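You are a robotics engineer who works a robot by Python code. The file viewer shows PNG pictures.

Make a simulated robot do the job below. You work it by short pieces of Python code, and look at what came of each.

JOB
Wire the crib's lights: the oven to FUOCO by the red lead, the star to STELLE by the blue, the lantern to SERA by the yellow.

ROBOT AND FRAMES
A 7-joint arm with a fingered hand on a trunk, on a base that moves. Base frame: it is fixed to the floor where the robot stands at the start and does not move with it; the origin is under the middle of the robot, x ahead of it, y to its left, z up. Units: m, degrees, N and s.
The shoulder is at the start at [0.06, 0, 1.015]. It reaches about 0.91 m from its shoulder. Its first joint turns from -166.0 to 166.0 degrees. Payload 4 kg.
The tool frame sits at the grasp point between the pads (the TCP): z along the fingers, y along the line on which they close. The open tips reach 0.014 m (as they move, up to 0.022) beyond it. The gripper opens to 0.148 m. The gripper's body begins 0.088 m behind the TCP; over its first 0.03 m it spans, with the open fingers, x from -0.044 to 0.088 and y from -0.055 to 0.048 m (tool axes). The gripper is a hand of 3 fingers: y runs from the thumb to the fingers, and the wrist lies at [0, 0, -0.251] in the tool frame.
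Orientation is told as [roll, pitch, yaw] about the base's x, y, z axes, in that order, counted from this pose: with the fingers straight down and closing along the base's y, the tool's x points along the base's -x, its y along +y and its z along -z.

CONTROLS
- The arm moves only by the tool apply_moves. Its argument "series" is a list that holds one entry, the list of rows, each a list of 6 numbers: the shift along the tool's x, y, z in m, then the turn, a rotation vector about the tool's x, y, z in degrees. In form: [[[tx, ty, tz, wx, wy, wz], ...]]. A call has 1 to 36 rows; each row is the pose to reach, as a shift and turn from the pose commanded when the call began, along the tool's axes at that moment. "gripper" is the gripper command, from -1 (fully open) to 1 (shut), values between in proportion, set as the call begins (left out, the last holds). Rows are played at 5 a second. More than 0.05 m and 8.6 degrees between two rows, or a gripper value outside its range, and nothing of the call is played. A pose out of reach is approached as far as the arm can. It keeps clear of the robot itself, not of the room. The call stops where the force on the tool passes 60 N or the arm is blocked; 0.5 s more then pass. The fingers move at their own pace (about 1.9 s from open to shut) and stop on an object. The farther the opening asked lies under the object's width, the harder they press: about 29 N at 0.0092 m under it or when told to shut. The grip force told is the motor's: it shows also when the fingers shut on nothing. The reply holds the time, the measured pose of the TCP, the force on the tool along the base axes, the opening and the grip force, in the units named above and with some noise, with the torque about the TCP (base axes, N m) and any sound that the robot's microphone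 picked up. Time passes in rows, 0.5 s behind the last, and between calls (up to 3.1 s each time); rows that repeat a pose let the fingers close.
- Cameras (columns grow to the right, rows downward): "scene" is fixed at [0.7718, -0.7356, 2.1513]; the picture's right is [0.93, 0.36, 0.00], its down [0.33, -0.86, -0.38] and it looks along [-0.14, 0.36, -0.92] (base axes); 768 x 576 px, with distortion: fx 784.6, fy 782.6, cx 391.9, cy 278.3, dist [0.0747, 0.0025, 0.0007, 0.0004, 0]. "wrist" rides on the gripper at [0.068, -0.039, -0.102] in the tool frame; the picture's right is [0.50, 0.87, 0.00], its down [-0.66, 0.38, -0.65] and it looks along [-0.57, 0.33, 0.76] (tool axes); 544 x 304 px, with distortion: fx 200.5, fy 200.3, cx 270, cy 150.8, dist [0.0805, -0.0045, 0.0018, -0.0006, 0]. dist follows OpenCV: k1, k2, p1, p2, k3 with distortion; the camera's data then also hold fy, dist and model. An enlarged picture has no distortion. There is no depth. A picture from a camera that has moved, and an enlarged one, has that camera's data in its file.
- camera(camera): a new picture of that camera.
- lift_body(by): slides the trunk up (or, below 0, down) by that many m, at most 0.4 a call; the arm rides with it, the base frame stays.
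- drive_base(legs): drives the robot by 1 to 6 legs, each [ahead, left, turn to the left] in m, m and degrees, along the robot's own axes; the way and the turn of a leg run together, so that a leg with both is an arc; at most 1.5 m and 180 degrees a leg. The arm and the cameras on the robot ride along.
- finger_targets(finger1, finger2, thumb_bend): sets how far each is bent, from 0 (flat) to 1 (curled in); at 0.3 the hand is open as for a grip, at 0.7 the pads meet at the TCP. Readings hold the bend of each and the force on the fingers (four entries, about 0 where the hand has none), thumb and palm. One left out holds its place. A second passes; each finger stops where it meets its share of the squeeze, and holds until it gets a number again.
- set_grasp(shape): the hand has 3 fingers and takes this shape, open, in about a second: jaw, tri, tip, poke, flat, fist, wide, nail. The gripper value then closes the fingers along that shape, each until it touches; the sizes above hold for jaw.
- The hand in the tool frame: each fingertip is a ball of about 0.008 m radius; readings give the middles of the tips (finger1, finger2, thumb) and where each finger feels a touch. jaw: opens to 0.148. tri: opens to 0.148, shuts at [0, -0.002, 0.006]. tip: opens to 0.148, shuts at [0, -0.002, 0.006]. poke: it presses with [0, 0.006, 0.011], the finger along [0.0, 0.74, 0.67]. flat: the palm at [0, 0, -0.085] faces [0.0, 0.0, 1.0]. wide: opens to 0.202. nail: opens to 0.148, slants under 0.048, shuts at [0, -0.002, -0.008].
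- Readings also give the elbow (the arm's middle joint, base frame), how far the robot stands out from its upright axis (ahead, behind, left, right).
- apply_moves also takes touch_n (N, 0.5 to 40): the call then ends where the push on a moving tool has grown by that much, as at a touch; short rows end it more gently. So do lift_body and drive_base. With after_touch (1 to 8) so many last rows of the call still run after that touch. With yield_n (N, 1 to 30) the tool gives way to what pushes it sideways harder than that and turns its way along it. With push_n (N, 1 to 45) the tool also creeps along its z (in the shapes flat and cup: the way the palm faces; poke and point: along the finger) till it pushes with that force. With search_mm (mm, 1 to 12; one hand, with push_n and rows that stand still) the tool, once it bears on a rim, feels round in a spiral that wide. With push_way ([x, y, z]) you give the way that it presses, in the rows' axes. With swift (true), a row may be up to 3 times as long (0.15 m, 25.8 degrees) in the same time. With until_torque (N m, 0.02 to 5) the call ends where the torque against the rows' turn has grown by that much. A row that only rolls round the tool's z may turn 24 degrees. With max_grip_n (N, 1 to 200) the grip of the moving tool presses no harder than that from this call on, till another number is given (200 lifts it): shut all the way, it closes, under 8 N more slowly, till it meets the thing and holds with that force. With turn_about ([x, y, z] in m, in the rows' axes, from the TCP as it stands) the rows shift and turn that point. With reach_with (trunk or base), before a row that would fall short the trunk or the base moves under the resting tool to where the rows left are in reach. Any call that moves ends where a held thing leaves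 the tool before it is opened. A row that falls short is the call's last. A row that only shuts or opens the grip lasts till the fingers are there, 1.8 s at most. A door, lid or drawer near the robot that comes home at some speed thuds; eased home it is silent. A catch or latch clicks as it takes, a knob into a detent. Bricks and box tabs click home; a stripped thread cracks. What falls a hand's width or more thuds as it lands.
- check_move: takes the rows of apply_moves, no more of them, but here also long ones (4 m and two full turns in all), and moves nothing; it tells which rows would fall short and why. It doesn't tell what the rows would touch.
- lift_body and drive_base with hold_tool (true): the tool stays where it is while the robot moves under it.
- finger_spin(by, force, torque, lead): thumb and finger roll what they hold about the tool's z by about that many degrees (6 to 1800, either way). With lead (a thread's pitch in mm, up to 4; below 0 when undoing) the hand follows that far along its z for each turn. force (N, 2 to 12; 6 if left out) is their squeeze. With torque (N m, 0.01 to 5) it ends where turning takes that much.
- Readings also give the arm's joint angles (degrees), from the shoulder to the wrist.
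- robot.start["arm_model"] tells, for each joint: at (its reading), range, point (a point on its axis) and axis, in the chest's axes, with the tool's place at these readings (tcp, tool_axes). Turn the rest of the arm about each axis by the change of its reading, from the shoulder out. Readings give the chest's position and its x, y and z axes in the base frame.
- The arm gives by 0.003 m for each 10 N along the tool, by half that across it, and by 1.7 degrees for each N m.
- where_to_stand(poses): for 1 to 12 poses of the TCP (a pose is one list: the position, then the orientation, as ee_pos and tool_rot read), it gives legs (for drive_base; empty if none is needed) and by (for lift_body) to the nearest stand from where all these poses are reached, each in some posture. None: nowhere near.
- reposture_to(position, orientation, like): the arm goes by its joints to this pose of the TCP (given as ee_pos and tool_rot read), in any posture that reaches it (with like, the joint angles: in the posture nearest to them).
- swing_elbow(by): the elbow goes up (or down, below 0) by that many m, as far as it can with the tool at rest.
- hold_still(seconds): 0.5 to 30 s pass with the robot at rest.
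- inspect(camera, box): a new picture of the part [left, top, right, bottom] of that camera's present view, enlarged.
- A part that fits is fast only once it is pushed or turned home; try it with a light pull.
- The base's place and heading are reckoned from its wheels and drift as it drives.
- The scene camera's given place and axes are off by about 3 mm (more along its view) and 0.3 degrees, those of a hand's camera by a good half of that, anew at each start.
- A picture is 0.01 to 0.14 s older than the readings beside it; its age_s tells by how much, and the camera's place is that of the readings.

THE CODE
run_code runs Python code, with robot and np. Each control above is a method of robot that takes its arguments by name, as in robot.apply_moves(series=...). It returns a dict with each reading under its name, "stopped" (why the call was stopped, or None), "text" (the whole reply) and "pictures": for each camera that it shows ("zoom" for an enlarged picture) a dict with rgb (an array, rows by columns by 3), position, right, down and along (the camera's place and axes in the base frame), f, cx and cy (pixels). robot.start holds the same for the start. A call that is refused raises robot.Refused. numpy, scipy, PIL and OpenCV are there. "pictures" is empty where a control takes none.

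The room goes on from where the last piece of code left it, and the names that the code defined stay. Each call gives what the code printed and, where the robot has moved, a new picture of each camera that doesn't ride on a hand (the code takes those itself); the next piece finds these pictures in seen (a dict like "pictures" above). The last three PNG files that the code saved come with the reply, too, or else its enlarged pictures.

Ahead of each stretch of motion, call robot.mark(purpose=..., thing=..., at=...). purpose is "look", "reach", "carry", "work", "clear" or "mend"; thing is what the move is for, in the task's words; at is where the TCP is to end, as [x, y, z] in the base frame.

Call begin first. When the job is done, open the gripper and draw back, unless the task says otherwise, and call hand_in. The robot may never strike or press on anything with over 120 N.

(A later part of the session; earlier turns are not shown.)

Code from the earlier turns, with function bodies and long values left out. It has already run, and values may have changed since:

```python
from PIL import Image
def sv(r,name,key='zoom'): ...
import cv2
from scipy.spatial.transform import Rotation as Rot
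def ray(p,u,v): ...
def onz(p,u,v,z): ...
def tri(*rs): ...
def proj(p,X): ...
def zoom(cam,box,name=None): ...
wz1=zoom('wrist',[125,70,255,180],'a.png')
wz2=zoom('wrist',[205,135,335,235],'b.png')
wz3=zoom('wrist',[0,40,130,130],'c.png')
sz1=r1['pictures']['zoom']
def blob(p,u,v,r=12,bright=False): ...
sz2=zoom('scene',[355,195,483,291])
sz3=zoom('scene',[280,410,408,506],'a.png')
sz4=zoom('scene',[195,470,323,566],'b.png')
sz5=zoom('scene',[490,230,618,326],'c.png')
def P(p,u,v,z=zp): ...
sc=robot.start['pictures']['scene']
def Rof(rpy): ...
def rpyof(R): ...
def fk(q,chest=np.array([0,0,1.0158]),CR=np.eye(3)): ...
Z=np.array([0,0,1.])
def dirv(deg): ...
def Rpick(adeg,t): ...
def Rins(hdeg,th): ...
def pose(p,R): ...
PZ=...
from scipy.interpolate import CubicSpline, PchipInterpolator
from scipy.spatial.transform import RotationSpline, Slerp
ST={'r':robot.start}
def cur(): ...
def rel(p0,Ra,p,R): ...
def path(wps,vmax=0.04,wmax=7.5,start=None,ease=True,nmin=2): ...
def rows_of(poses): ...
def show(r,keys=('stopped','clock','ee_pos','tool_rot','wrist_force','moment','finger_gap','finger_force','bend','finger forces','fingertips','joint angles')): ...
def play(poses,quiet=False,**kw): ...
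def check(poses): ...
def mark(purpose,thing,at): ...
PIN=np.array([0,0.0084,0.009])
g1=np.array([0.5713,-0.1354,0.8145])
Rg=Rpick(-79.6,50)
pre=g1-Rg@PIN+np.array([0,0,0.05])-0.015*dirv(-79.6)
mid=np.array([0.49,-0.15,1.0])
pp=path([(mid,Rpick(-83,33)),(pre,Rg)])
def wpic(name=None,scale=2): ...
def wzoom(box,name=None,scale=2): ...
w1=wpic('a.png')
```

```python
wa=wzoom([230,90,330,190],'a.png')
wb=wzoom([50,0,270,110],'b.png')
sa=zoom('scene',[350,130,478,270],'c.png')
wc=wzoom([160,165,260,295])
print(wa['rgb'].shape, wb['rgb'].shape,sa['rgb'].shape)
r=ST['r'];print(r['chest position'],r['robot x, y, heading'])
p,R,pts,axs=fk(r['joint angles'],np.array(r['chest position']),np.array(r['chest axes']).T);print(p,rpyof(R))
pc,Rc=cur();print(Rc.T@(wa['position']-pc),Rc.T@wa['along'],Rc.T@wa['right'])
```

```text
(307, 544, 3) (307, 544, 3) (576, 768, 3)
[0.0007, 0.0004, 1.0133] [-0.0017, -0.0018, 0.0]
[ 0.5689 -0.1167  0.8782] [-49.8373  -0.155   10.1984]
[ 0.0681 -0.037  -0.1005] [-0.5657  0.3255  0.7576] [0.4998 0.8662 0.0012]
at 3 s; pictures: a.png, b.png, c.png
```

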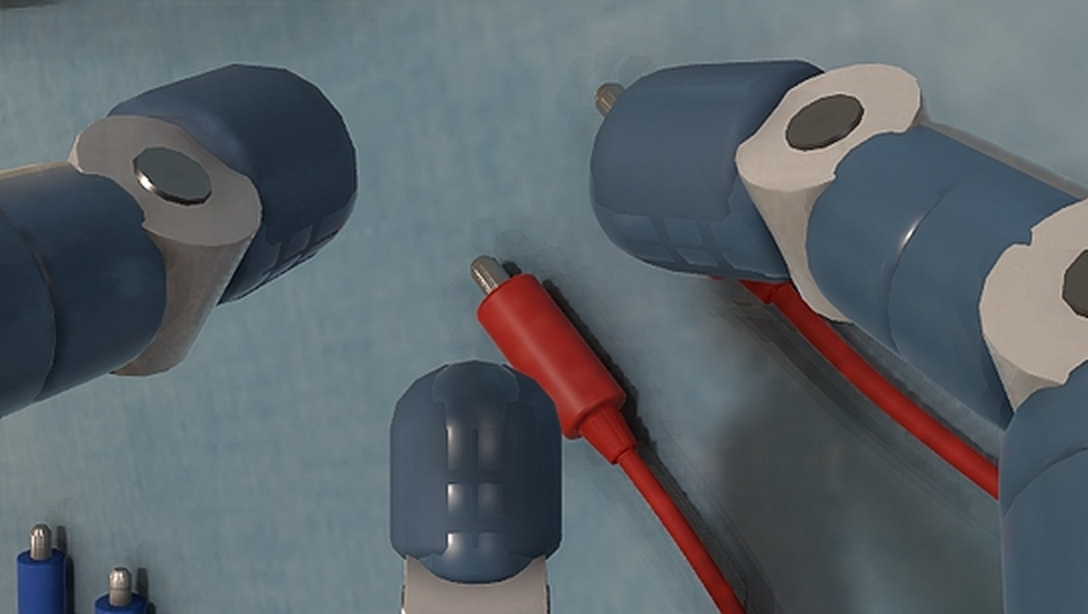

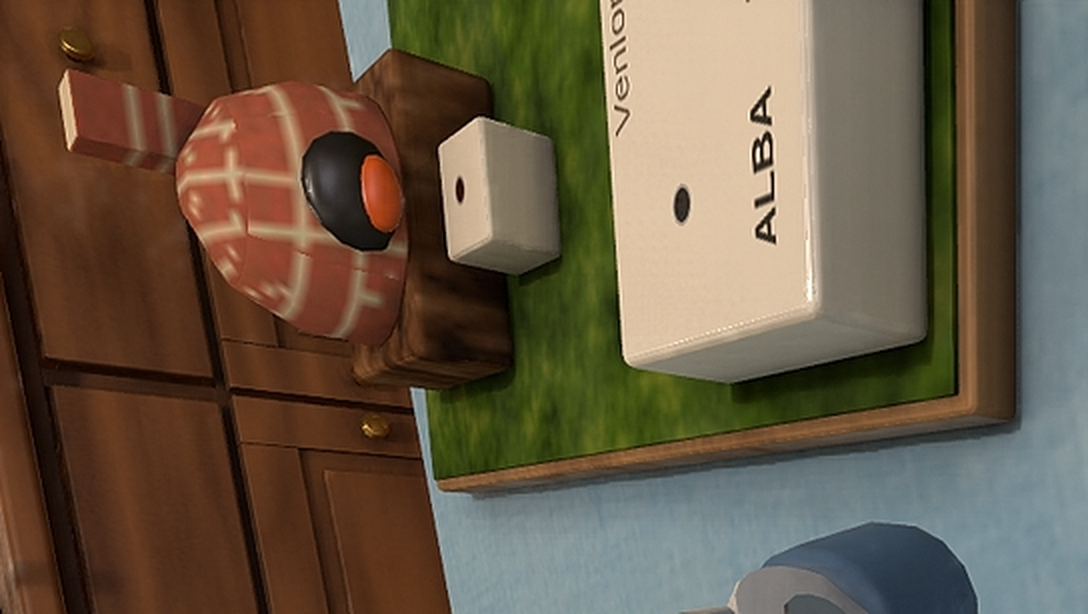

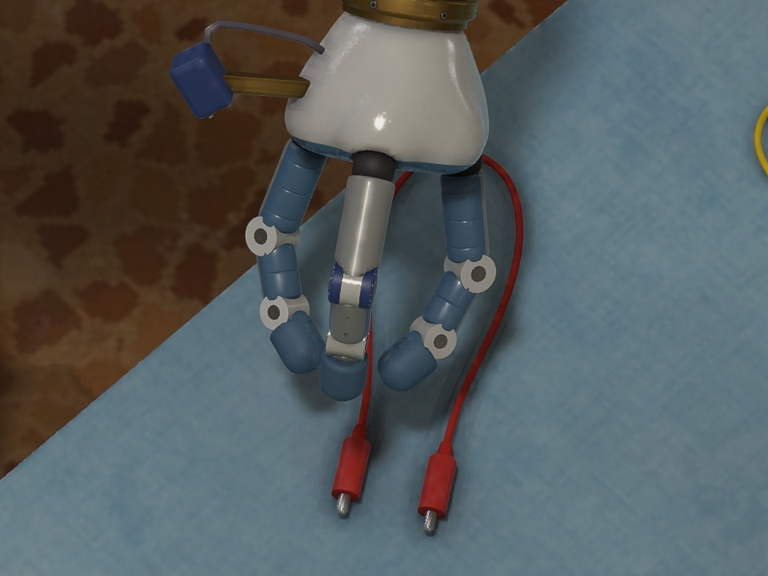

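```python
CAMP=np.array([0.068,-0.039,-0.102])
p0s=np.array(robot.start['ee_pos']);R0s=Rof(robot.start['tool_rot'])
cs=[robot.camera(camera='wrist') for _ in range(4)]
print(cs[0].keys())
for c in cs: print(c['pictures']['wrist']['position'],c['pictures']['wrist']['along'],c.get('ee_pos'))
wS=robot.start['pictures']['wrist']
print(R0s.T@(wS['position']-p0s),R0s.T@wS['right'],R0s.T@wS['down'],R0s.T@wS['along'])
CR=np.column_stack([R0s.T@wS['right'],R0s.T@wS['down'],R0s.T@wS['along']])
def toolcam(p):
    q=dict(p);q['position']=CAMP.copy();q['right'],q['down'],q['along']=CR[:,0],CR[:,1],CR[:,2];return q
def onplane(p,u,v,n,d):
    o,r=ray(p,u,v);n=np.array(n,float);return o+r*(d-n@o)/(n@r)
rad1=np.array([0.866,0.5,0]);lat1=np.array([0.5,-0.866,0])
tw=toolcam(w1);ta=toolcam(wa)
for n,p,uv in [('DIP',ta,(824/2,122/2)),('PIP',tw,(756/2,270/2))]:
    X=onplane(p,*uv,lat1,0.008);print('f1',n,X@rad1,X[2])
for n,p,uv in [('DIP',ta,(173/2,176/2)),('PIP',tw,(305/2,266/2))]:
    X=onplane(p,*uv,[1,0,0],0.008);print('th',n,-X[1],X[2])
for t in ST['r']['fingertips']:
    print(proj(ta,t)*2, 2*ta['f']*0.008/((np.array(t)-CAMP)@CR[:,2]))
print('ALBA',tri(ray(wb,682/2,204/2),ray(wz1,297.87,227.87)))
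print('oven',tri(ray(wb,459/2,190/2),ray(wz1,135.8,237.6)))
print('r2tip',tri(ray(wa,477/2,260/2),ray(wz2,217,79)))
print('r1tip',tri(ray(wa,602/2,87/2),ray(wz2,231,47)))
print('r2back',tri(ray(wa,624/2,455/2),ray(wz2,266,91)))
```

```text
dict_keys(['stopped', 'text', 'taken', 'pictures'])
[ 0.4909 -0.0779  0.9726] [ 0.6246 -0.2621 -0.7356] None
[ 0.4909 -0.0779  0.9726] [ 0.6246 -0.2621 -0.7356] None
[ 0.4909 -0.0779  0.9726] [ 0.6246 -0.2621 -0.7356] None
[ 0.4909 -0.0779  0.9726] [ 0.6246 -0.2621 -0.7356] None
[ 0.0679 -0.039  -0.1016] [0.5    0.8659 0.0023] [-0.6547  0.3797 -0.6535] [-0.5669  0.3253  0.7569]
f1 DIP 0.03800752037712767 -0.008599749504467388
f1 PIP 0.05151027902436299 -0.03983691917279243
th DIP 0.034113094875882245 -0.014174940682515763
th PIP 0.05423452165624651 -0.040690932414021795
[669.4589 180.1409] 78.83651109923723
[484.9469 414.6487] 67.06782352161946
[291.8054 179.3789] 78.73564393743546
ALBA (array([ 0.6217, -0.2847,  0.8452]), [0.001, 0.001])
oven (array([ 0.7121, -0.4036,  0.8369]), [0.0008, 0.0008])
r2tip (array([ 0.6215, -0.1544,  0.8068]), [0.001, 0.001])
r1tip (array([ 0.5818, -0.1609,  0.8073]), [0.0013, 0.0013])
r2back (array([ 0.6137, -0.1097,  0.8067]), [0.0004, 0.0004])
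at 3 s; pictures: none, as the robot has not moved
```

```python
from scipy.optimize import least_squares
c_=0.6547;s_=np.sqrt(1-c_**2)
CRn=np.column_stack([[0.5,0.8660254,0],[-0.8660254*s_,0.5*s_,-c_],[-0.8660254*c_,0.5*c_,s_]])
print(CRn.T,np.linalg.det(CRn))
CAMP=np.array([0.068,-0.0392,-0.1018]);CR=CRn
def camR(p):
    M=np.column_stack([p['right'],p['down'],p['along']]);U,_,V=np.linalg.svd(M);return U@V
def tcp_of(p):
    R=camR(p)@CRn.T;return np.array(p['position'])-R@CAMP,R
print(tcp_of(w1)[0],rpyof(tcp_of(w1)[1]),tcp_of(wS)[0],rpyof(tcp_of(wS)[1]))
def corr(p,e):
    q=dict(p);M=camR(p);q['position']=np.array(p['position'])+M@e[:3];M=M@Rot.from_rotvec(e[3:]).as_matrix()
    q['right'],q['down'],q['along']=M[:,0],M[:,1],M[:,2];return q
def projs(p,X):
    X=np.atleast_2d(X);v=X-p['position'];z=v@p['along'];x=v@p['right']/z;y=v@p['down']/z
    if 'dist' in p:
        k1,k2,p1,p2,k3=p['dist'];r2=x*x+y*y;s=1+k1*r2+k2*r2*r2+k3*r2**3
        x,y=x*s+2*p1*x*y+p2*(r2+2*x*x),y*s+p1*(r2+2*y*y)+2*p2*x*y
    return np.column_stack([p['f']*x+p['cx'],p.get('fy',p['f'])*y+p['cy']])
PL=dict(R=0.0065,L=0.028,rp=0.0027,Lp=0.010,rr0=0.0035,rr1=0.0024,Lr=0.008)
def circ(c,a,r,n=48):
    b=np.cross(a,[0.3,0.5,0.81]);b/=np.linalg.norm(b);d=np.cross(a,b);t=np.linspace(0,2*np.pi,n,endpoint=False)
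    return c+r*(np.outer(np.cos(t),b)+np.outer(np.sin(t),d))
def plug_parts(F,a,P=None):
    P=P or PL;a=a/np.linalg.norm(a)
    body=np.vstack([circ(F,a,P['R']),circ(F-a*P['L'],a,P['R'])])
    pin=np.vstack([circ(F,a,P['rp'])]+[circ(F+a*(P['Lp']-P['rp']+P['rp']*np.sin(t)),a,P['rp']*np.cos(t)+1e-6,24) for t in np.radians([0,20,40,60,75,90])])
    rel_=np.vstack([circ(F-a*P['L'],a,P['rr0']),circ(F-a*(P['L']+P['Lr']),a,P['rr1'])])
    return body,pin,rel_
def overlay(p,sets,name,scale=2,pts=()):
    h,w=p['rgb'].shape[:2];im=np.array(Image.fromarray(p['rgb']).resize((w*scale,h*scale),Image.LANCZOS))
    for X in sets:
        uv=((projs(p,X)+0.5)*scale-0.5).astype(np.float32);hull=cv2.convexHull(uv)
        cv2.polylines(im,[np.round(hull*16).astype(np.int32)],True,(0,255,0),1,cv2.LINE_AA,4)
    for X in pts:
        u,v=(projs(p,X)[0]+0.5)*scale-0.5;cv2.drawMarker(im,(int(round(u)),int(round(v))),(255,0,255),cv2.MARKER_CROSS,12,1)
    Image.fromarray(im).save(name)
def cmask(p,col):
    hsv=cv2.cvtColor(p['rgb'],cv2.COLOR_RGB2HSV).astype(int);H,Sa,V=hsv[...,0],hsv[...,1],hsv[...,2]
    if col=='red':return ((H<7)|(H>170))&(Sa>130)&(V>35)
    if col=='blue':return (H>107)&(H<125)&(Sa>150)&(V>30)
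    if col=='yellow':return (H>18)&(H<32)&(Sa>140)&(V>70)
wd=wzoom([262,122,302,168],'a.png')
print(wd['f'],wd['rgb'].shape)
Image.fromarray((cmask(wa,'red')*255).astype(np.uint8)).save('b.png')
Image.fromarray(wc['rgb']).resize((1088,614),Image.LANCZOS).save('c.png')
```

```text
[[ 0.5     0.866   0.    ]
 [-0.6546  0.3779 -0.6547]
 [-0.567   0.3273  0.7559]] 0.9999999934451599
[ 0.5673 -0.1178  0.8772] [-49.9358  -0.1458  10.1202] [ 0.3392 -0.2623  1.1018] [-0.0577  0.008   0.0018]
1340.2 (307, 544, 3)
at 3 s; pictures: a.png, b.png, c.png
```

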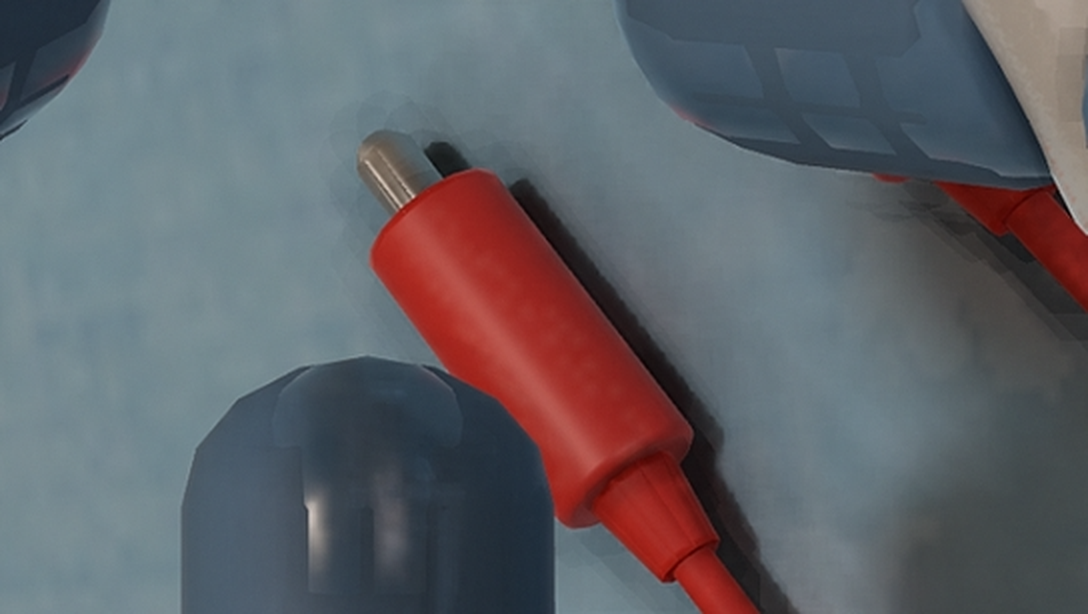

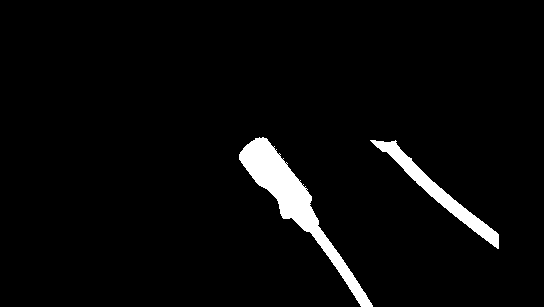

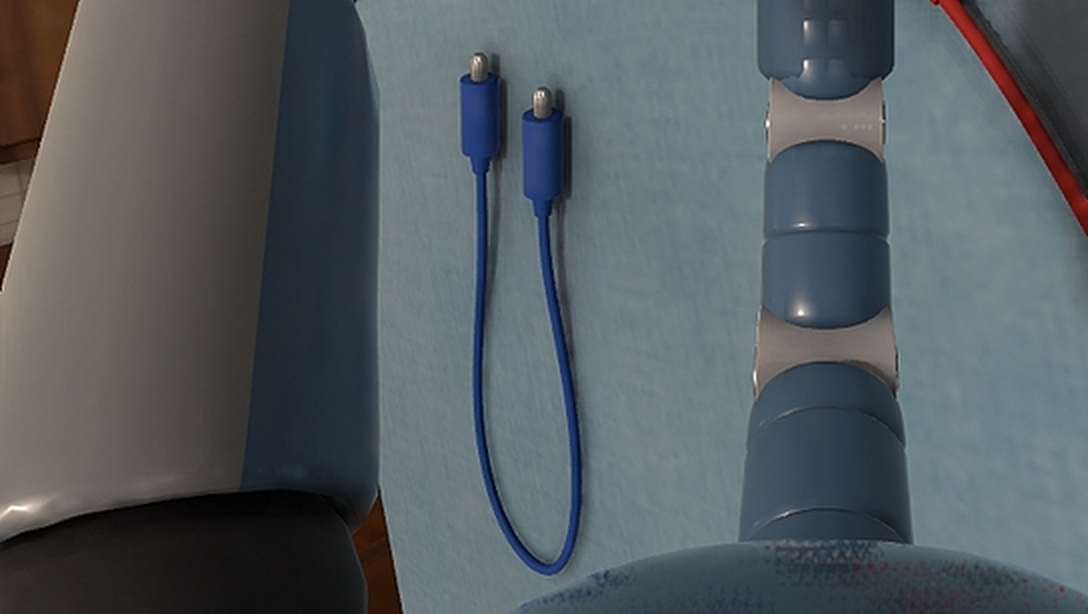

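```python
def h2(u,v):return ((u+0.5)/2-0.5,(v+0.5)/2-0.5)
OBS=[] # name, picture, kind('s' or 'w'), view id, uv, sigma px
def ob(n,p,kind,vid,uv,s=1.0):OBS.append((n,p,kind,vid,np.array(uv[:2],float),s))
for n,s,w in [('STELLE',(282,350),(180,80)),('GIORNO',(392,291),(225,136)),('FUOCO',(501,232),(264,185)),('ALBA',(608,174),(298,228)),('oven',(716,538),(136,238))]:
    ob(n,sz1,'s',0,blob(sz1,*s,r=16),0.5);ob(n,wz1,'w',0,blob(wz1,*w,r=8),0.5)
ob('SERA',sz1,'s',0,blob(sz1,170,410,r=16),0.5)
ob('lantern',sz3,'s',0,blob(sz3,327,265,r=22,bright=True),0.5);ob('lantern',wz3,'w',0,blob(wz3,218,168,r=12),0.7)
ob('star',sz4,'s',0,blob(sz4,330,217,r=22),0.7)
ob('ALBA',wb,'w',1,blob(wb,341,102,r=14),0.5);ob('oven',wb,'w',1,h2(459,190),0.7)
for n,p,uv in [('r2T',wd,(385,157)),('r2E',wd,(694,562)),('r1E',wd,(1030,208)),('r1T',wa,(610,97)),('b2T',wc,(478,60)),('b1T',wc,(542,95)),('b2E',wc,(481,170)),('b1E',wc,(543,213))]:ob(n,p,'w',1,h2(*uv),1.2)
for n,uv in [('r1T',(234,47)),('r2T',(220,79)),('b2T',(108,180)),('b1T',(144,171))]:ob(n,wz2,'w',0,uv,1.5)
for n,p,uv in [('r1T',sz2,(294,353)),('r2T',sz2,(420,378)),('r1E',sz2,(320,232)),('r2E',sz2,(444,256)),('b1T',sz5,(75,360)),('b2T',sz5,(137,471)),('b1E',sz5,(198,303)),('b2E',sz5,(260,414))]:ob(n,p,'s',0,uv,1.5)
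FIX=[] # wrist observations of known tool points: (picture, tool point, uv, sigma, weights)
X0={'STELLE':[.53,-.395,.845],'GIORNO':[.56,-.36,.845],'FUOCO':[.59,-.32,.845],'ALBA':[.62,-.285,.845],'SERA':[.5,-.43,.845],'oven':[.71,-.4,.837],'lantern':[.61,-.55,.837],'star':[.51,-.68,.837],
'r1T':[.58,-.16,.807],'r2T':[.62,-.15,.807],'r1E':[.57,-.115,.807],'r2E':[.61,-.11,.807],'b1T':[.77,-.165,.807],'b2T':[.8,-.19,.807],'b1E':[.8,-.13,.807],'b2E':[.83,-.16,.807]}
GROUPS=[['STELLE','GIORNO','FUOCO','ALBA','SERA'],['oven','lantern','star'],['r1T','r2T','r1E','r2E','b1T','b2T','b1E','b2E']]
EXTRA=[]
def ba(verbose=True):
    global ES,EW,PT,EV
    names=list(X0);vids=sorted({o[3] for o in OBS if o[2]=='w'})
    def un(x):
        return x[:6],x[6:12],{n:x[12+3*i:15+3*i] for i,n in enumerate(names)},{v:x[12+3*len(names)+6*i:18+3*len(names)+6*i] for i,v in enumerate(vids)}
    def res(x):
        es,ew,pt,ev=un(x);out=[]
        for n,p,k,v,uv,s in OBS:
            q=corr(p,es) if k=='s' else corr(p,ew+ev[v])
            out+=list((projs(q,pt[n])[0]-uv)/s)
        out+=list(es/np.array([.003,.003,.006,.005,.005,.005]))+list(ew/np.array([.0017,.0017,.003,.003,.003,.003]))
        for v in vids:out+=list(ev[v]/np.array([.0004]*3+[.0012]*3))
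        for g in GROUPS:
            zz=np.array([pt[n][2] for n in g]);out+=list((zz-zz.mean())/0.0002)
        q=corr(toolcam(wa),ew)
        out.append((projs(q,[-0.019,0.011,0.006])[0][0]-237.8)/2.0)
        for f in EXTRA:out+=list(f(es,ew,pt))
        return np.array(out)
    x0=np.concatenate([np.zeros(12)]+[X0[n] for n in names]+[np.zeros(6*len(vids))])
    s=least_squares(res,x0,x_scale=0.001);ES,EW,PT,EV=un(s.x)
    if verbose:
        print('cost',2*s.cost,len(s.fun)-len(x0),'ES',ES,'EW',EW)
        for n in names:print(n,PT[n])
        for i,o in enumerate(OBS):
            if np.abs(s.fun[2*i:2*i+2]).max()>2:print('big',o[0],o[2],o[3],s.fun[2*i:2*i+2])
ba()
T,E=PT['r2T'],PT['r2E'];a=(T-E)/np.linalg.norm(T-E);print(np.linalg.norm(T-E),a)
PL=dict(R=0.0066,L=0.028,rp=0.0026,Lp=0.0112,rr0=0.0038,rr1=0.0026,Lr=0.0075)
F=T-a*(PL['Lp']-PL['rp'])
overlay(corr(wd,EW+EV[1]),plug_parts(F,a),'a.png')
overlay(corr(sz2,ES),plug_parts(F,a),'b.png',scale=2)
```

```text
cost 12.183167041193325 41 ES [ 0.0016  0.0006  0.003   0.0016  0.0028 -0.0039] EW [ 0.0008 -0.0012 -0.0012  0.0031 -0.0003  0.0003]
STELLE [ 0.5282 -0.3976  0.8454]
GIORNO [ 0.5584 -0.3603  0.8454]
FUOCO [ 0.5885 -0.3229  0.8454]
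ALBA [ 0.6187 -0.2856  0.8453]
SERA [ 0.4979 -0.435   0.8454]
oven [ 0.7083 -0.4041  0.8374]
lantern [ 0.6069 -0.5537  0.8373]
star [ 0.5132 -0.6777  0.8374]
r1T [ 0.5794 -0.1599  0.8054]
r2T [ 0.6191 -0.1537  0.8054]
r1E [ 0.5721 -0.1171  0.8054]
r2E [ 0.6119 -0.1107  0.8054]
b1T [ 0.7732 -0.1623  0.8054]
b2T [ 0.8023 -0.1899  0.8054]
b1E [ 0.8027 -0.1308  0.8054]
b2E [ 0.8316 -0.1587  0.8054]
0.043551302914453936 [ 0.164  -0.9865  0.0002]
at 3 s; pictures: a.png, b.png
```

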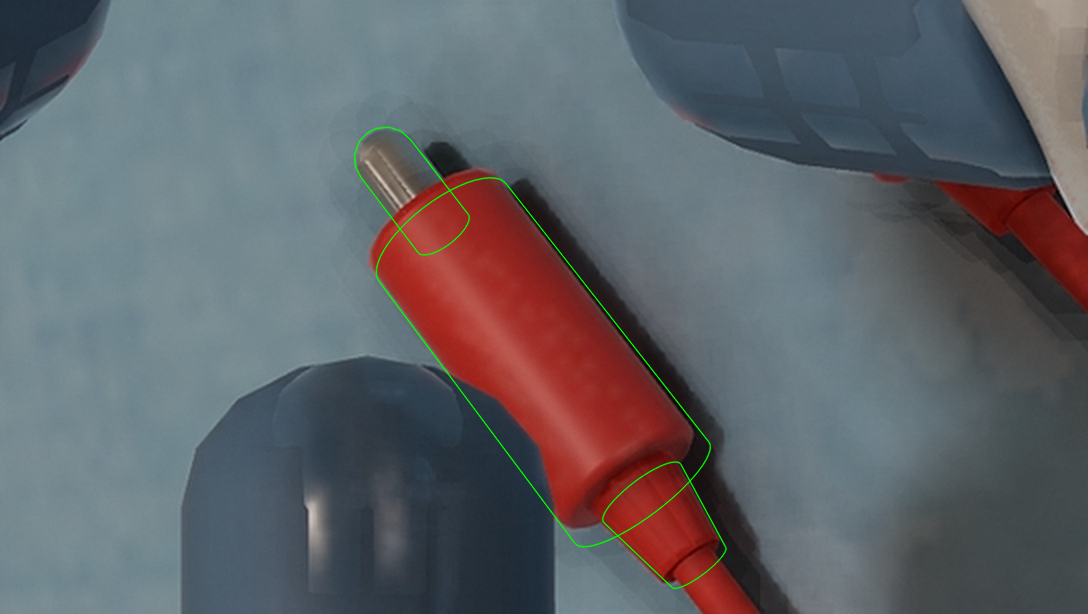

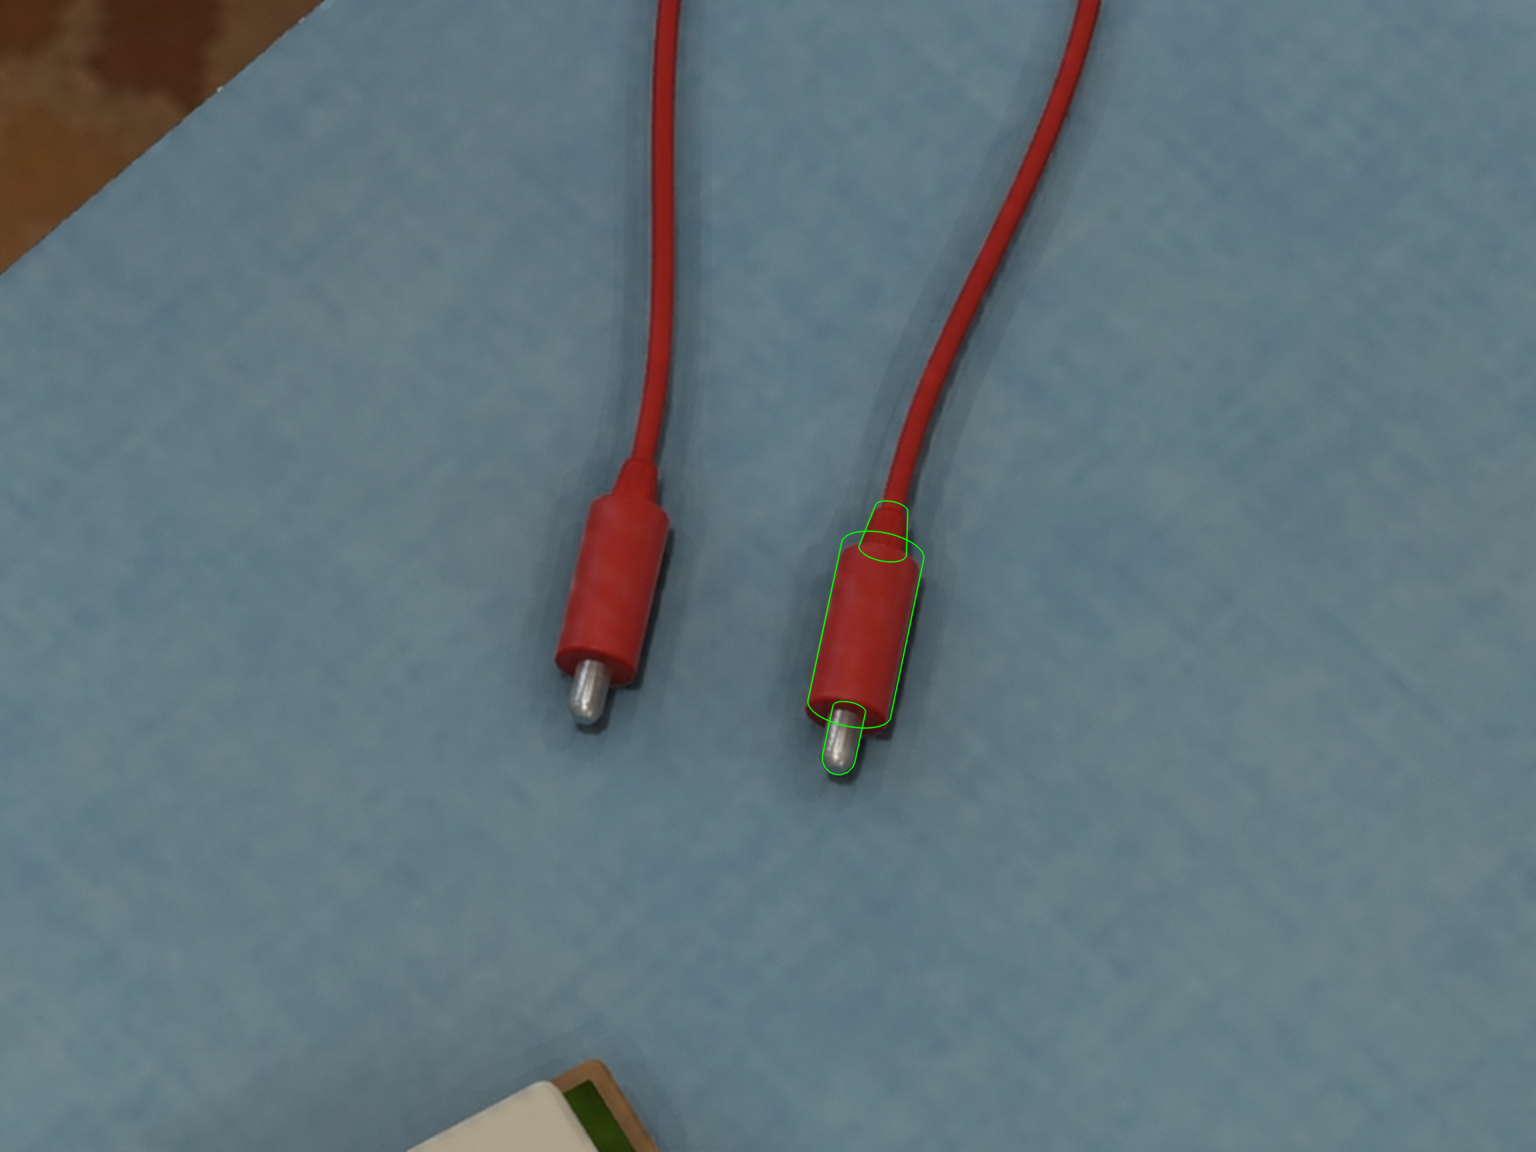

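```python
PL=dict(R=0.0064,L=0.027,rp=0.0025,Lp=0.010,rr0=0.0038,rr1=0.0024,Lr=0.009)
def sync():
    p=robot.camera(camera='wrist')['pictures']['wrist'];ST['pose']=tcp_of(p);ST['at']=ST['r'];return p
def cur():
    if ST.get('at') is ST['r']:return ST['pose']
    r=ST['r'];return np.array(r['ee_pos']),Rof(r['tool_rot'])
sync()
T,E=PT['r1T'],PT['r1E'];a=(T-E);a[2]=0;a/=np.linalg.norm(a);adeg=np.degrees(np.arctan2(a[1],a[0]));print(adeg)
G=T-0.0275*a
Rg=Rpick(adeg,60)
tipc=np.array([0,0.011,0.006])
tgt=np.array([G[0],G[1],0.7995+0.008+0.005])-0.0014*a-Rg@tipc
pp=path([(tgt+np.array([0,0,0.02])-0.002*a,Rg),(tgt,Rg)],vmax=0.02,wmax=5)
print(len(pp),tgt);check(pp)
mark('reach','red lead, first plug',tgt)
r=play(pp)
w2=sync();print(cur()[0],rpyof(cur()[1]))
wa2=wzoom([225,100,325,190],'a.png')
F1=T-a*0.0075
overlay(corr(wa2,EW),plug_parts(F1,a),'b.png',pts=[cur()[0]+cur()[1]@np.array(t) for t in r['fingertips']])
sa2=zoom('scene',[345,165,473,261],'c.png')
```

```text
-80.3409929342962
5 [ 0.5746 -0.1318  0.825 ]
every row is in reach
fingertips at the last pose, as now bent (base frame): [[0.558, -0.136, 0.813], [0.595, -0.13, 0.813], [0.579, -0.15, 0.842]]
{'stopped': None, 'clock': 4.3, 'ee_pos': [0.5754, -0.1318, 0.8265], 'tool_rot': [-60.0, 0.2, 10.0], 'wrist_force': [-0.9, -0.6, 0.0], 'moment': [-0.02, -0.01, -0.01], 'finger_gap': 0.0296, 'finger_force': 0.0, 'bend': [0.62, 0.62, 0.62], 'finger forces': [0.0, 0.0, 0.0, 0.0, 0.0, 0.0], 'fingertips': [[0.02, 0.0111, 0.006], [-0.0204, 0.0109, 0.0061], [-0.0001, -0.0224, 0.006]], 'joint angles': [10.6, 53.9, 27.5, 97.5, -88.2, 81.7, -33.7]}
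["joints allow a turn about the tool's z of: [200.0, -130.0]"]
[ 0.5767 -0.132   0.8235] [-59.9753   0.2006   9.8975]
at 4 s; pictures: scene, a.png, b.png, c.png
```

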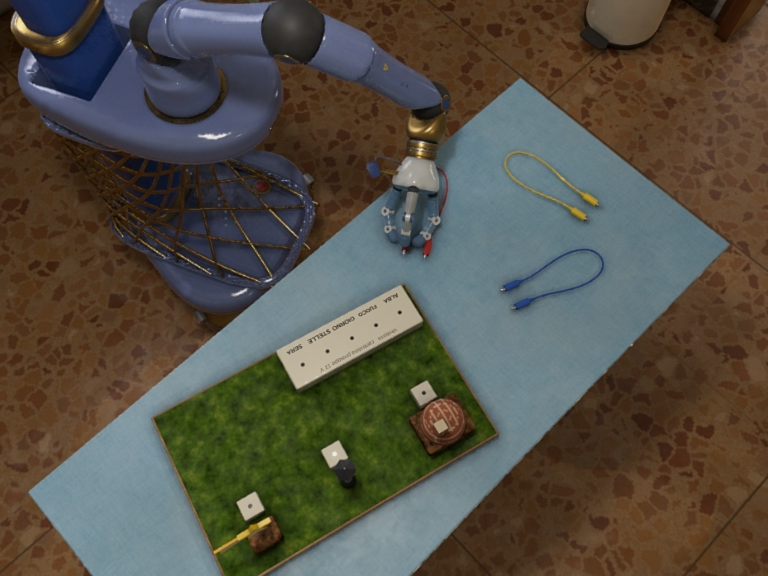

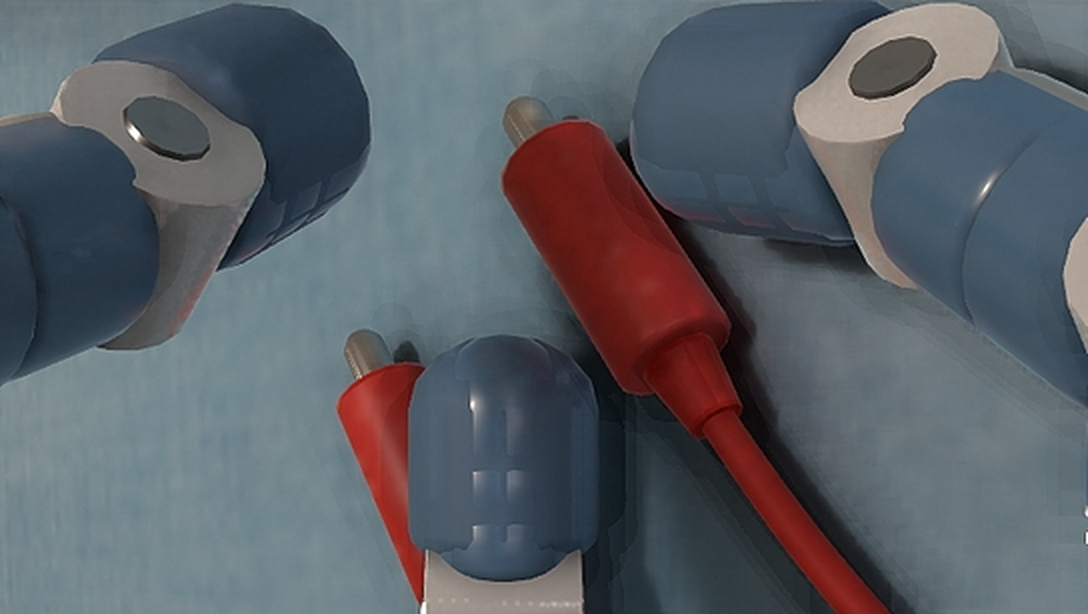

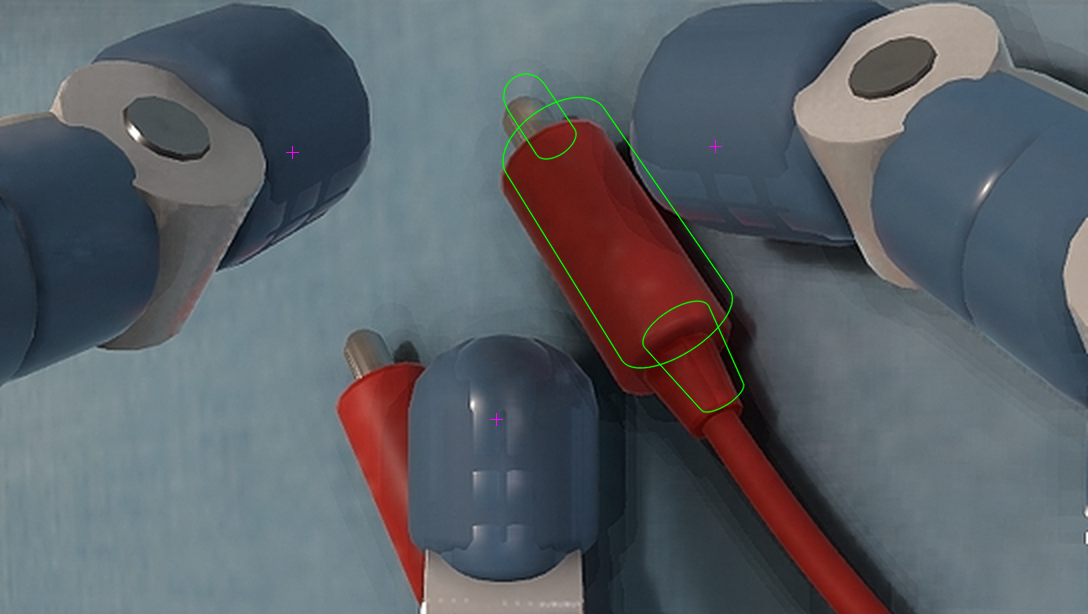

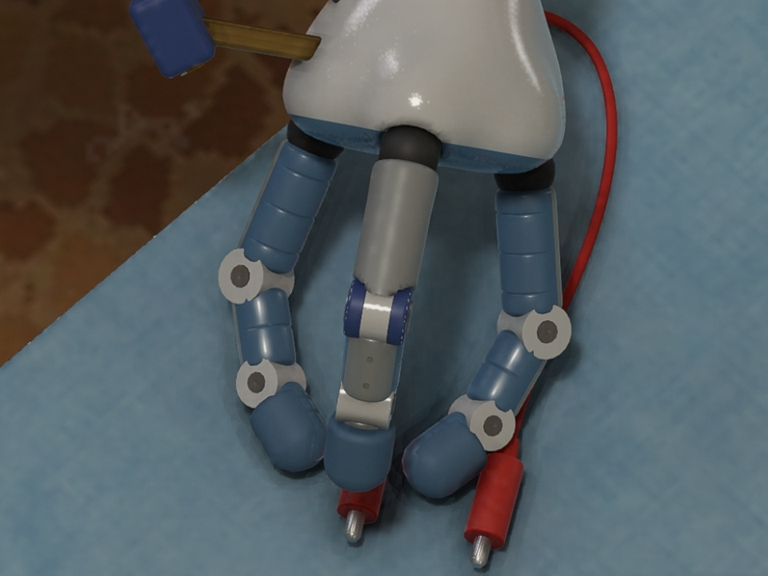

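```python
ob('r1T',wa2,'w',2,h2(526,119),1.2);ob('r1E',wa2,'w',2,h2(720,420),1.2);ob('r2T',wa2,'w',2,h2(364,350),1.2)
ba()
print(EV)
pc,Rc=cur()
q=corr(wa2,EW)
for z in (0.804,0.8055,0.807):
    T=onz(q,*h2(526,119),z);E=onz(q,*h2(720,420),z)
    tips=[pc+Rc@np.array(t) for t in ([0.0192,0.011,0.006],[-0.0192,0.011,0.006])];m=(tips[0]+tips[1])/2
    print(z,T,E,np.linalg.norm(T-E),'axial',(T-m)@a,'lat',(T-m)@Rc[:,0],(E-m)@Rc[:,0],m)
```

```text
cost 25.539759576099907 47 ES [ 0.0023  0.0005  0.0029  0.0011  0.0039 -0.0037] EW [ 0.0009 -0.0009  0.0009  0.0023 -0.0005  0.0013]
STELLE [ 0.53   -0.3969  0.8436]
GIORNO [ 0.5602 -0.3595  0.8437]
FUOCO [ 0.5905 -0.3221  0.8437]
ALBA [ 0.6207 -0.2847  0.8436]
SERA [ 0.4997 -0.4343  0.8436]
oven [ 0.7104 -0.4034  0.8355]
lantern [ 0.6087 -0.5532  0.8355]
star [ 0.5148 -0.6773  0.8355]
r1T [ 0.5815 -0.1589  0.8039]
r2T [ 0.6212 -0.1528  0.804 ]
r1E [ 0.5742 -0.1163  0.8039]
r2E [ 0.6141 -0.1099  0.804 ]
b1T [ 0.7756 -0.1615  0.804 ]
b2T [ 0.8047 -0.1892  0.804 ]
b1E [ 0.8051 -0.1299  0.804 ]
b2E [ 0.834  -0.1579  0.804 ]
{0: array([ 0.    , -0.0001, -0.    ,  0.0005, -0.0002,  0.0001]), 1: array([-0.0001,  0.0009,  0.0001, -0.0013, -0.0001,  0.0001]), 2: array([ 0.0001, -0.0008, -0.0001,  0.0012,  0.0001, -0.    ])}
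0.804 [ 0.5821 -0.158   0.804 ] [ 0.5749 -0.1156  0.804 ] 0.043052366920867856 axial 0.026906076646905697 lat -0.0008952156269361015 -0.0011681549118091156 [ 0.5766 -0.1317  0.811 ]
0.8055 [ 0.5808 -0.1569  0.8055] [ 0.5738 -0.115   0.8055] 0.04242759862072233 axial 0.02554045565044771 lat 0.00011244785438185895 -0.00015653058407902177 [ 0.5766 -0.1317  0.811 ]
0.807 [ 0.5796 -0.1557  0.807 ] [ 0.5727 -0.1145  0.807 ] 0.04180283032057674 axial 0.02417483465398959 lat 0.0011201113356999106 0.0008550937436511745 [ 0.5766 -0.1317  0.811 ]
at 4 s; pictures: none, as the robot has not moved
```

```python
pc,Rc=cur()
b=pc-0.002*a
pp=[(b+np.array([0,0,-dz]),Rc) for dz in (0.0005,0.0015,0.0025,0.0035,0.0045,0.0055,0.0065,0.0075,0.0085)]
mark('reach','red lead, first plug',pp[4][0])
r=play(pp,gripper=0.715,touch_n=2.5)
w3=sync();print(cur()[0],rpyof(cur()[1]));print(r['text'])
wa3=wzoom([225,95,325,185],'a.png')
sa3=zoom('scene',[345,175,473,271],'c.png')
```

```text
{'stopped': "stopped in row 9: the force on the tool changed by as much as was asked; the commanded pose now lies on the row's line, as far along as the tool got", 'clock': 6.6, 'ee_pos': [0.5765, -0.1302, 0.8184], 'tool_rot': [-60.1, 0.2, 10.0], 'wrist_force': [0.6, -0.6, 2.0], 'moment': [0.03, -0.01, 0.01], 'finger_gap': 0.0208, 'finger_force': 0.0, 'bend': [0.64, 0.65, 0.64], 'finger forces': [0.9, 1.2, 0.1, 0.0, 0.0, 0.0], 'fingertips': [[0.016, 0.0087, 0.0061], [-0.0164, 0.0081, 0.006], [-0.0004, -0.0188, 0.0052]], 'joint angles': [10.1, 54.7, 27.3, 97.1, -88.3, 81.6, -33.2]}
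['touch: [[0.0297, 0.0255, -0.0033], [-0.0186, 0.0161, 0.011], -]', "joints allow a turn about the tool's z of: [200.0, -130.0]", "stopped in row 9: the force on the tool changed by as much as was asked; the commanded pose now lies on the row's line, as far along as the tool got"]
[ 0.5765 -0.131   0.8183] [-60.0981   0.2007   9.9361]
clock: 6.6
ee_pos: [0.5765, -0.1302, 0.8184]
tool_rot: [-60.1, 0.2, 10.0]
wrist_force: [0.6, -0.6, 2.0]
moment: [0.03, -0.01, 0.01]
finger_gap: 0.0208
finger_force: 0.0
shape: jaw
bend: [0.64, 0.65, 0.64]
finger forces: [0.9, 1.2, 0.1, 0.0, 0.0, 0.0]
fingertips: [[0.016, 0.0087, 0.0061], [-0.0164, 0.0081, 0.006], [-0.0004, -0.0188, 0.0052]]
touch: [[0.0297, 0.0255, -0.0033], [-0.0186, 0.0161, 0.011], -]
joint angles: [10.1, 54.7, 27.3, 97.1, -88.3, 81.6, -33.2]
elbow: [0.3535, -0.0337, 1.1817]
joints allow a turn about the tool's z of: [200.0, -130.0]
trunk travel left (down, up): [-0.45, 0.14]
robot x, y, heading: [-0.0017, -0.0018, 0.0]
stands out: [0.626, 0.285, 0.314, 0.261]
chest position: [-0.0004, 0.0005, 1.0146]
chest axes: [[1.0, 0.0, 0.0], [0.0, 1.0, -0.0001], [0.0, 0.0001, 1.0]]
stopped in row 9: the force on the tool changed by as much as was asked; the commanded pose now lies on the row's line, as far along as the tool got
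at 7 s; pictures: scene, a.png, c.png
```

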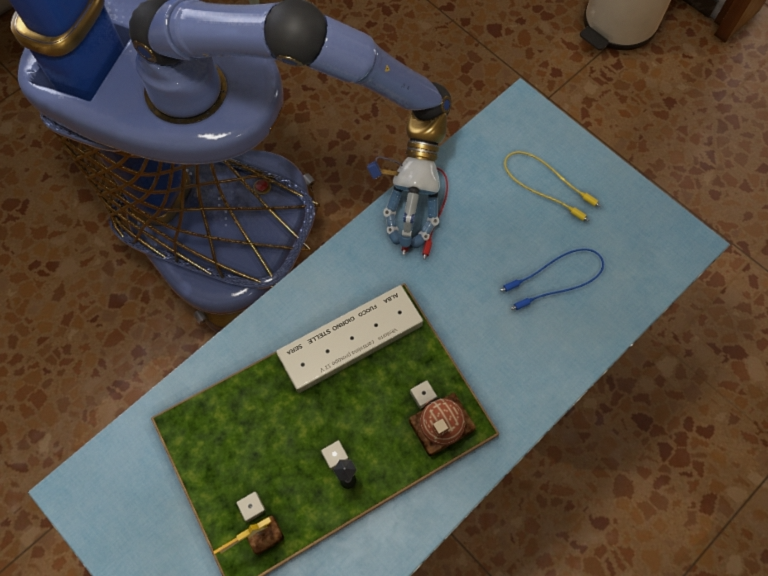

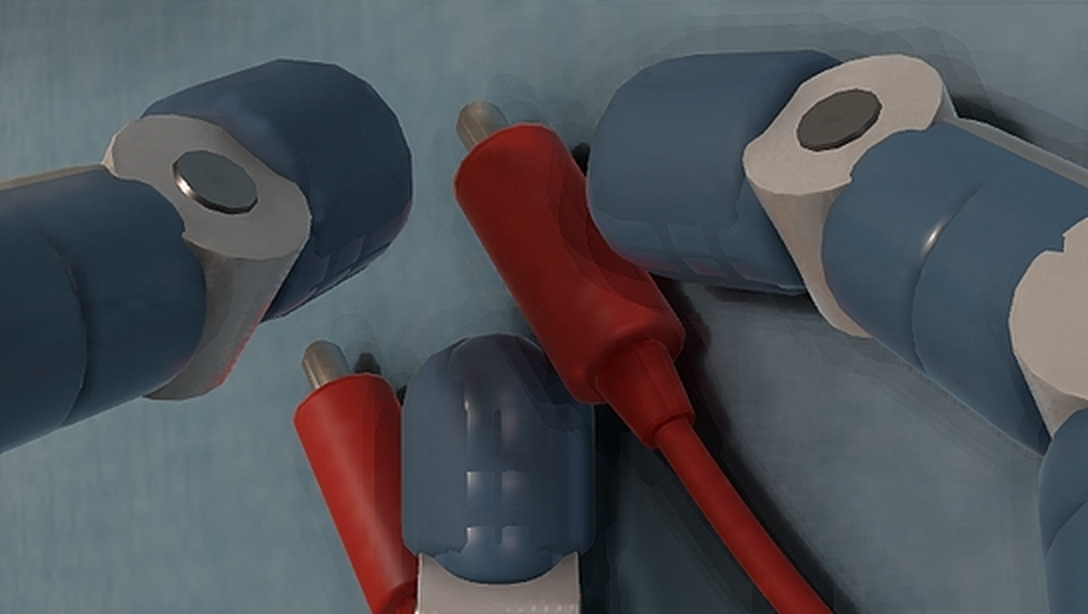

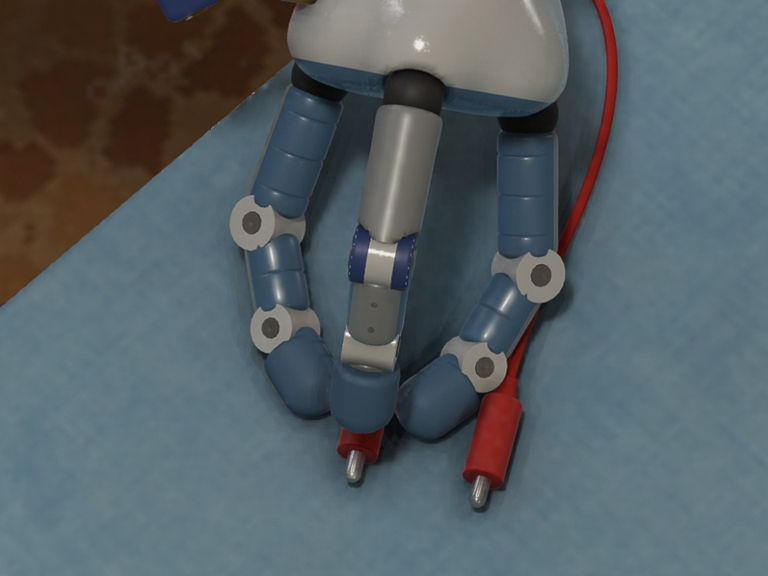

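```python
pc,Rc=cur()
pp=[(pc+np.array([0,0,-0.0005]),Rc)]*4
mark('reach','red lead, first plug',pp[-1][0])
r=play(pp,gripper=1.0)
w4=sync();print(cur()[0],rpyof(cur()[1]))
wa4=wzoom([225,95,325,185],'a.png')
sa4=zoom('scene',[345,175,473,271],'c.png')
```

```text
{'stopped': 'stopped in row 4: the held thing left the tool; the commanded pose is now the measured one', 'clock': 9.2, 'ee_pos': [0.5762, -0.1307, 0.8208], 'tool_rot': [-60.3, 0.0, 9.9], 'wrist_force': [1.7, 0.4, 4.9], 'moment': [-0.05, -0.01, 0.0], 'finger_gap': 0.0022, 'finger_force': 29.0, 'bend': [0.71, 0.7, 0.74], 'finger forces': [0.0, 0.0, 0.0, 0.0, 0.0, 0.0], 'fingertips': [[0.0084, -0.0019, 0.0038], [-0.0076, 0.0031, 0.0044], [-0.0007, -0.0028, 0.0027]], 'joint angles': [10.0, 54.6, 27.2, 97.3, -88.4, 81.7, -33.0]}
['mean force: [0.14, 0.13, 3.97]', "joints allow a turn about the tool's z of: [200.0, -130.0]", 'stopped in row 4: the held thing left the tool; the commanded pose is now the measured one']
[ 0.5757 -0.1308  0.8192] [-60.2996   0.1299   9.9492]
at 9 s; pictures: scene, a.png, c.png
```

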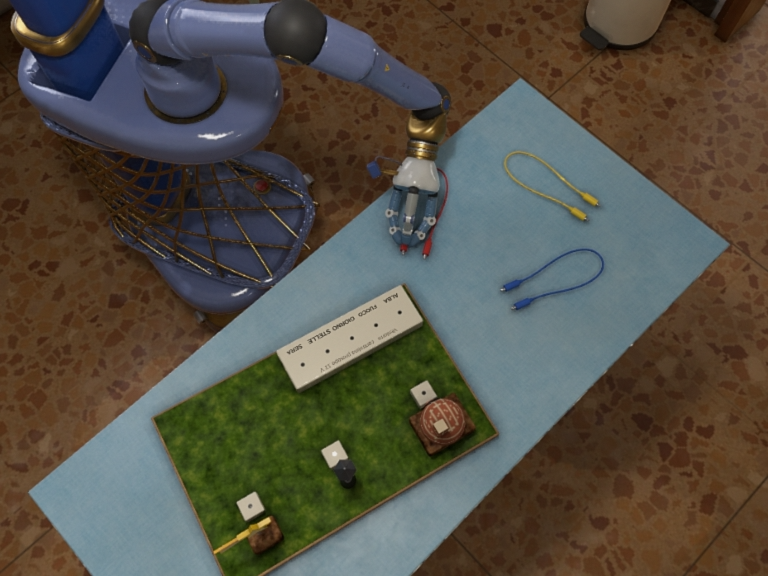

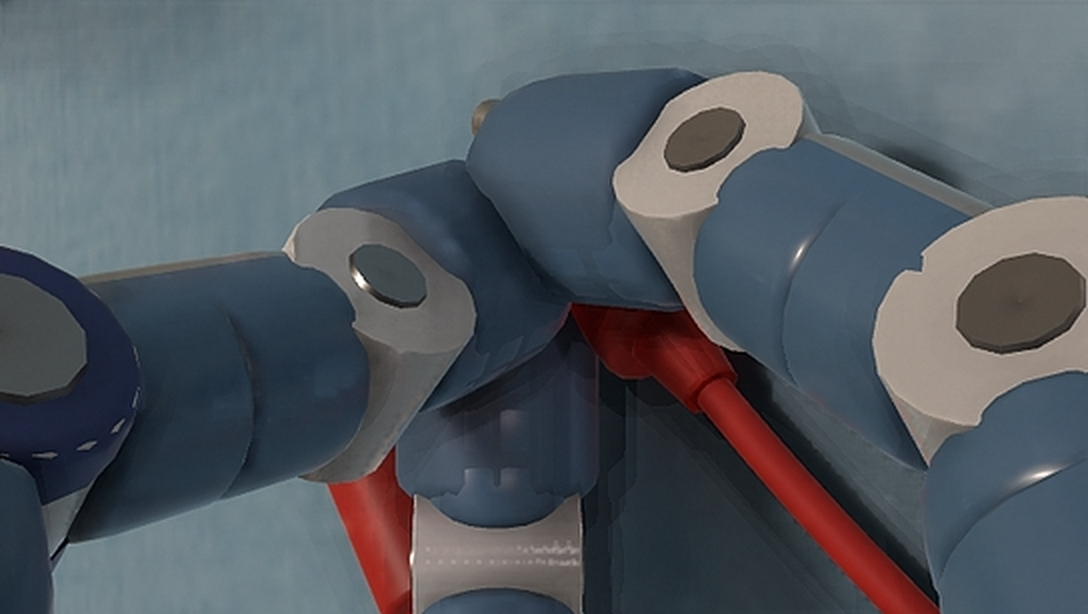

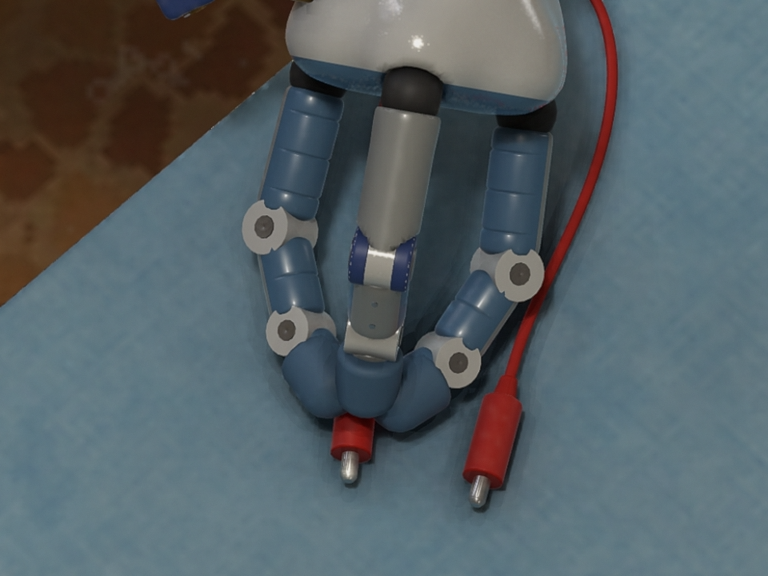

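```python
pc,Rc=cur()
Rg=Rpick(adeg,57)
m=pc+Rc@np.array([0,0.0084,0.006])
tgt=np.array([m[0],m[1],0.8105])+0.002*Rc[:,0]-Rg@np.array([0,0.0105,0.006])-0.001*a
pp=path([(tgt,Rg)],vmax=0.003,wmax=1.5,ease=False,nmin=3)
mark('mend','red lead, first plug',tgt)
r=play(pp,gripper=0.62)
w5=sync();print(cur()[0],rpyof(cur()[1]),tgt)
wa5=wzoom([225,95,325,185],'a.png')
sa5=zoom('scene',[345,175,473,271],'c.png')
```

```text
{'stopped': None, 'clock': 10.3, 'ee_pos': [0.5756, -0.133, 0.8231], 'tool_rot': [-57.0, 0.2, 9.6], 'wrist_force': [-0.2, -0.3, -0.2], 'moment': [-0.02, -0.02, -0.01], 'finger_gap': 0.0288, 'finger_force': 0.0, 'bend': [0.62, 0.62, 0.62], 'finger forces': [0.0, 0.0, 0.0, 0.0, 0.0, 0.0], 'fingertips': [[0.0192, 0.0105, 0.0056], [-0.0188, 0.0107, 0.0055], [0.0004, -0.0224, 0.0058]], 'joint angles': [12.0, 53.0, 28.5, 97.8, -86.5, 79.5, -34.9]}
["joints allow a turn about the tool's z of: [210.0, -130.0]"]
[ 0.5744 -0.1331  0.8212] [-57.0162   0.347    9.4081] [ 0.5738 -0.1318  0.8226]
at 10 s; pictures: scene, a.png, c.png
```

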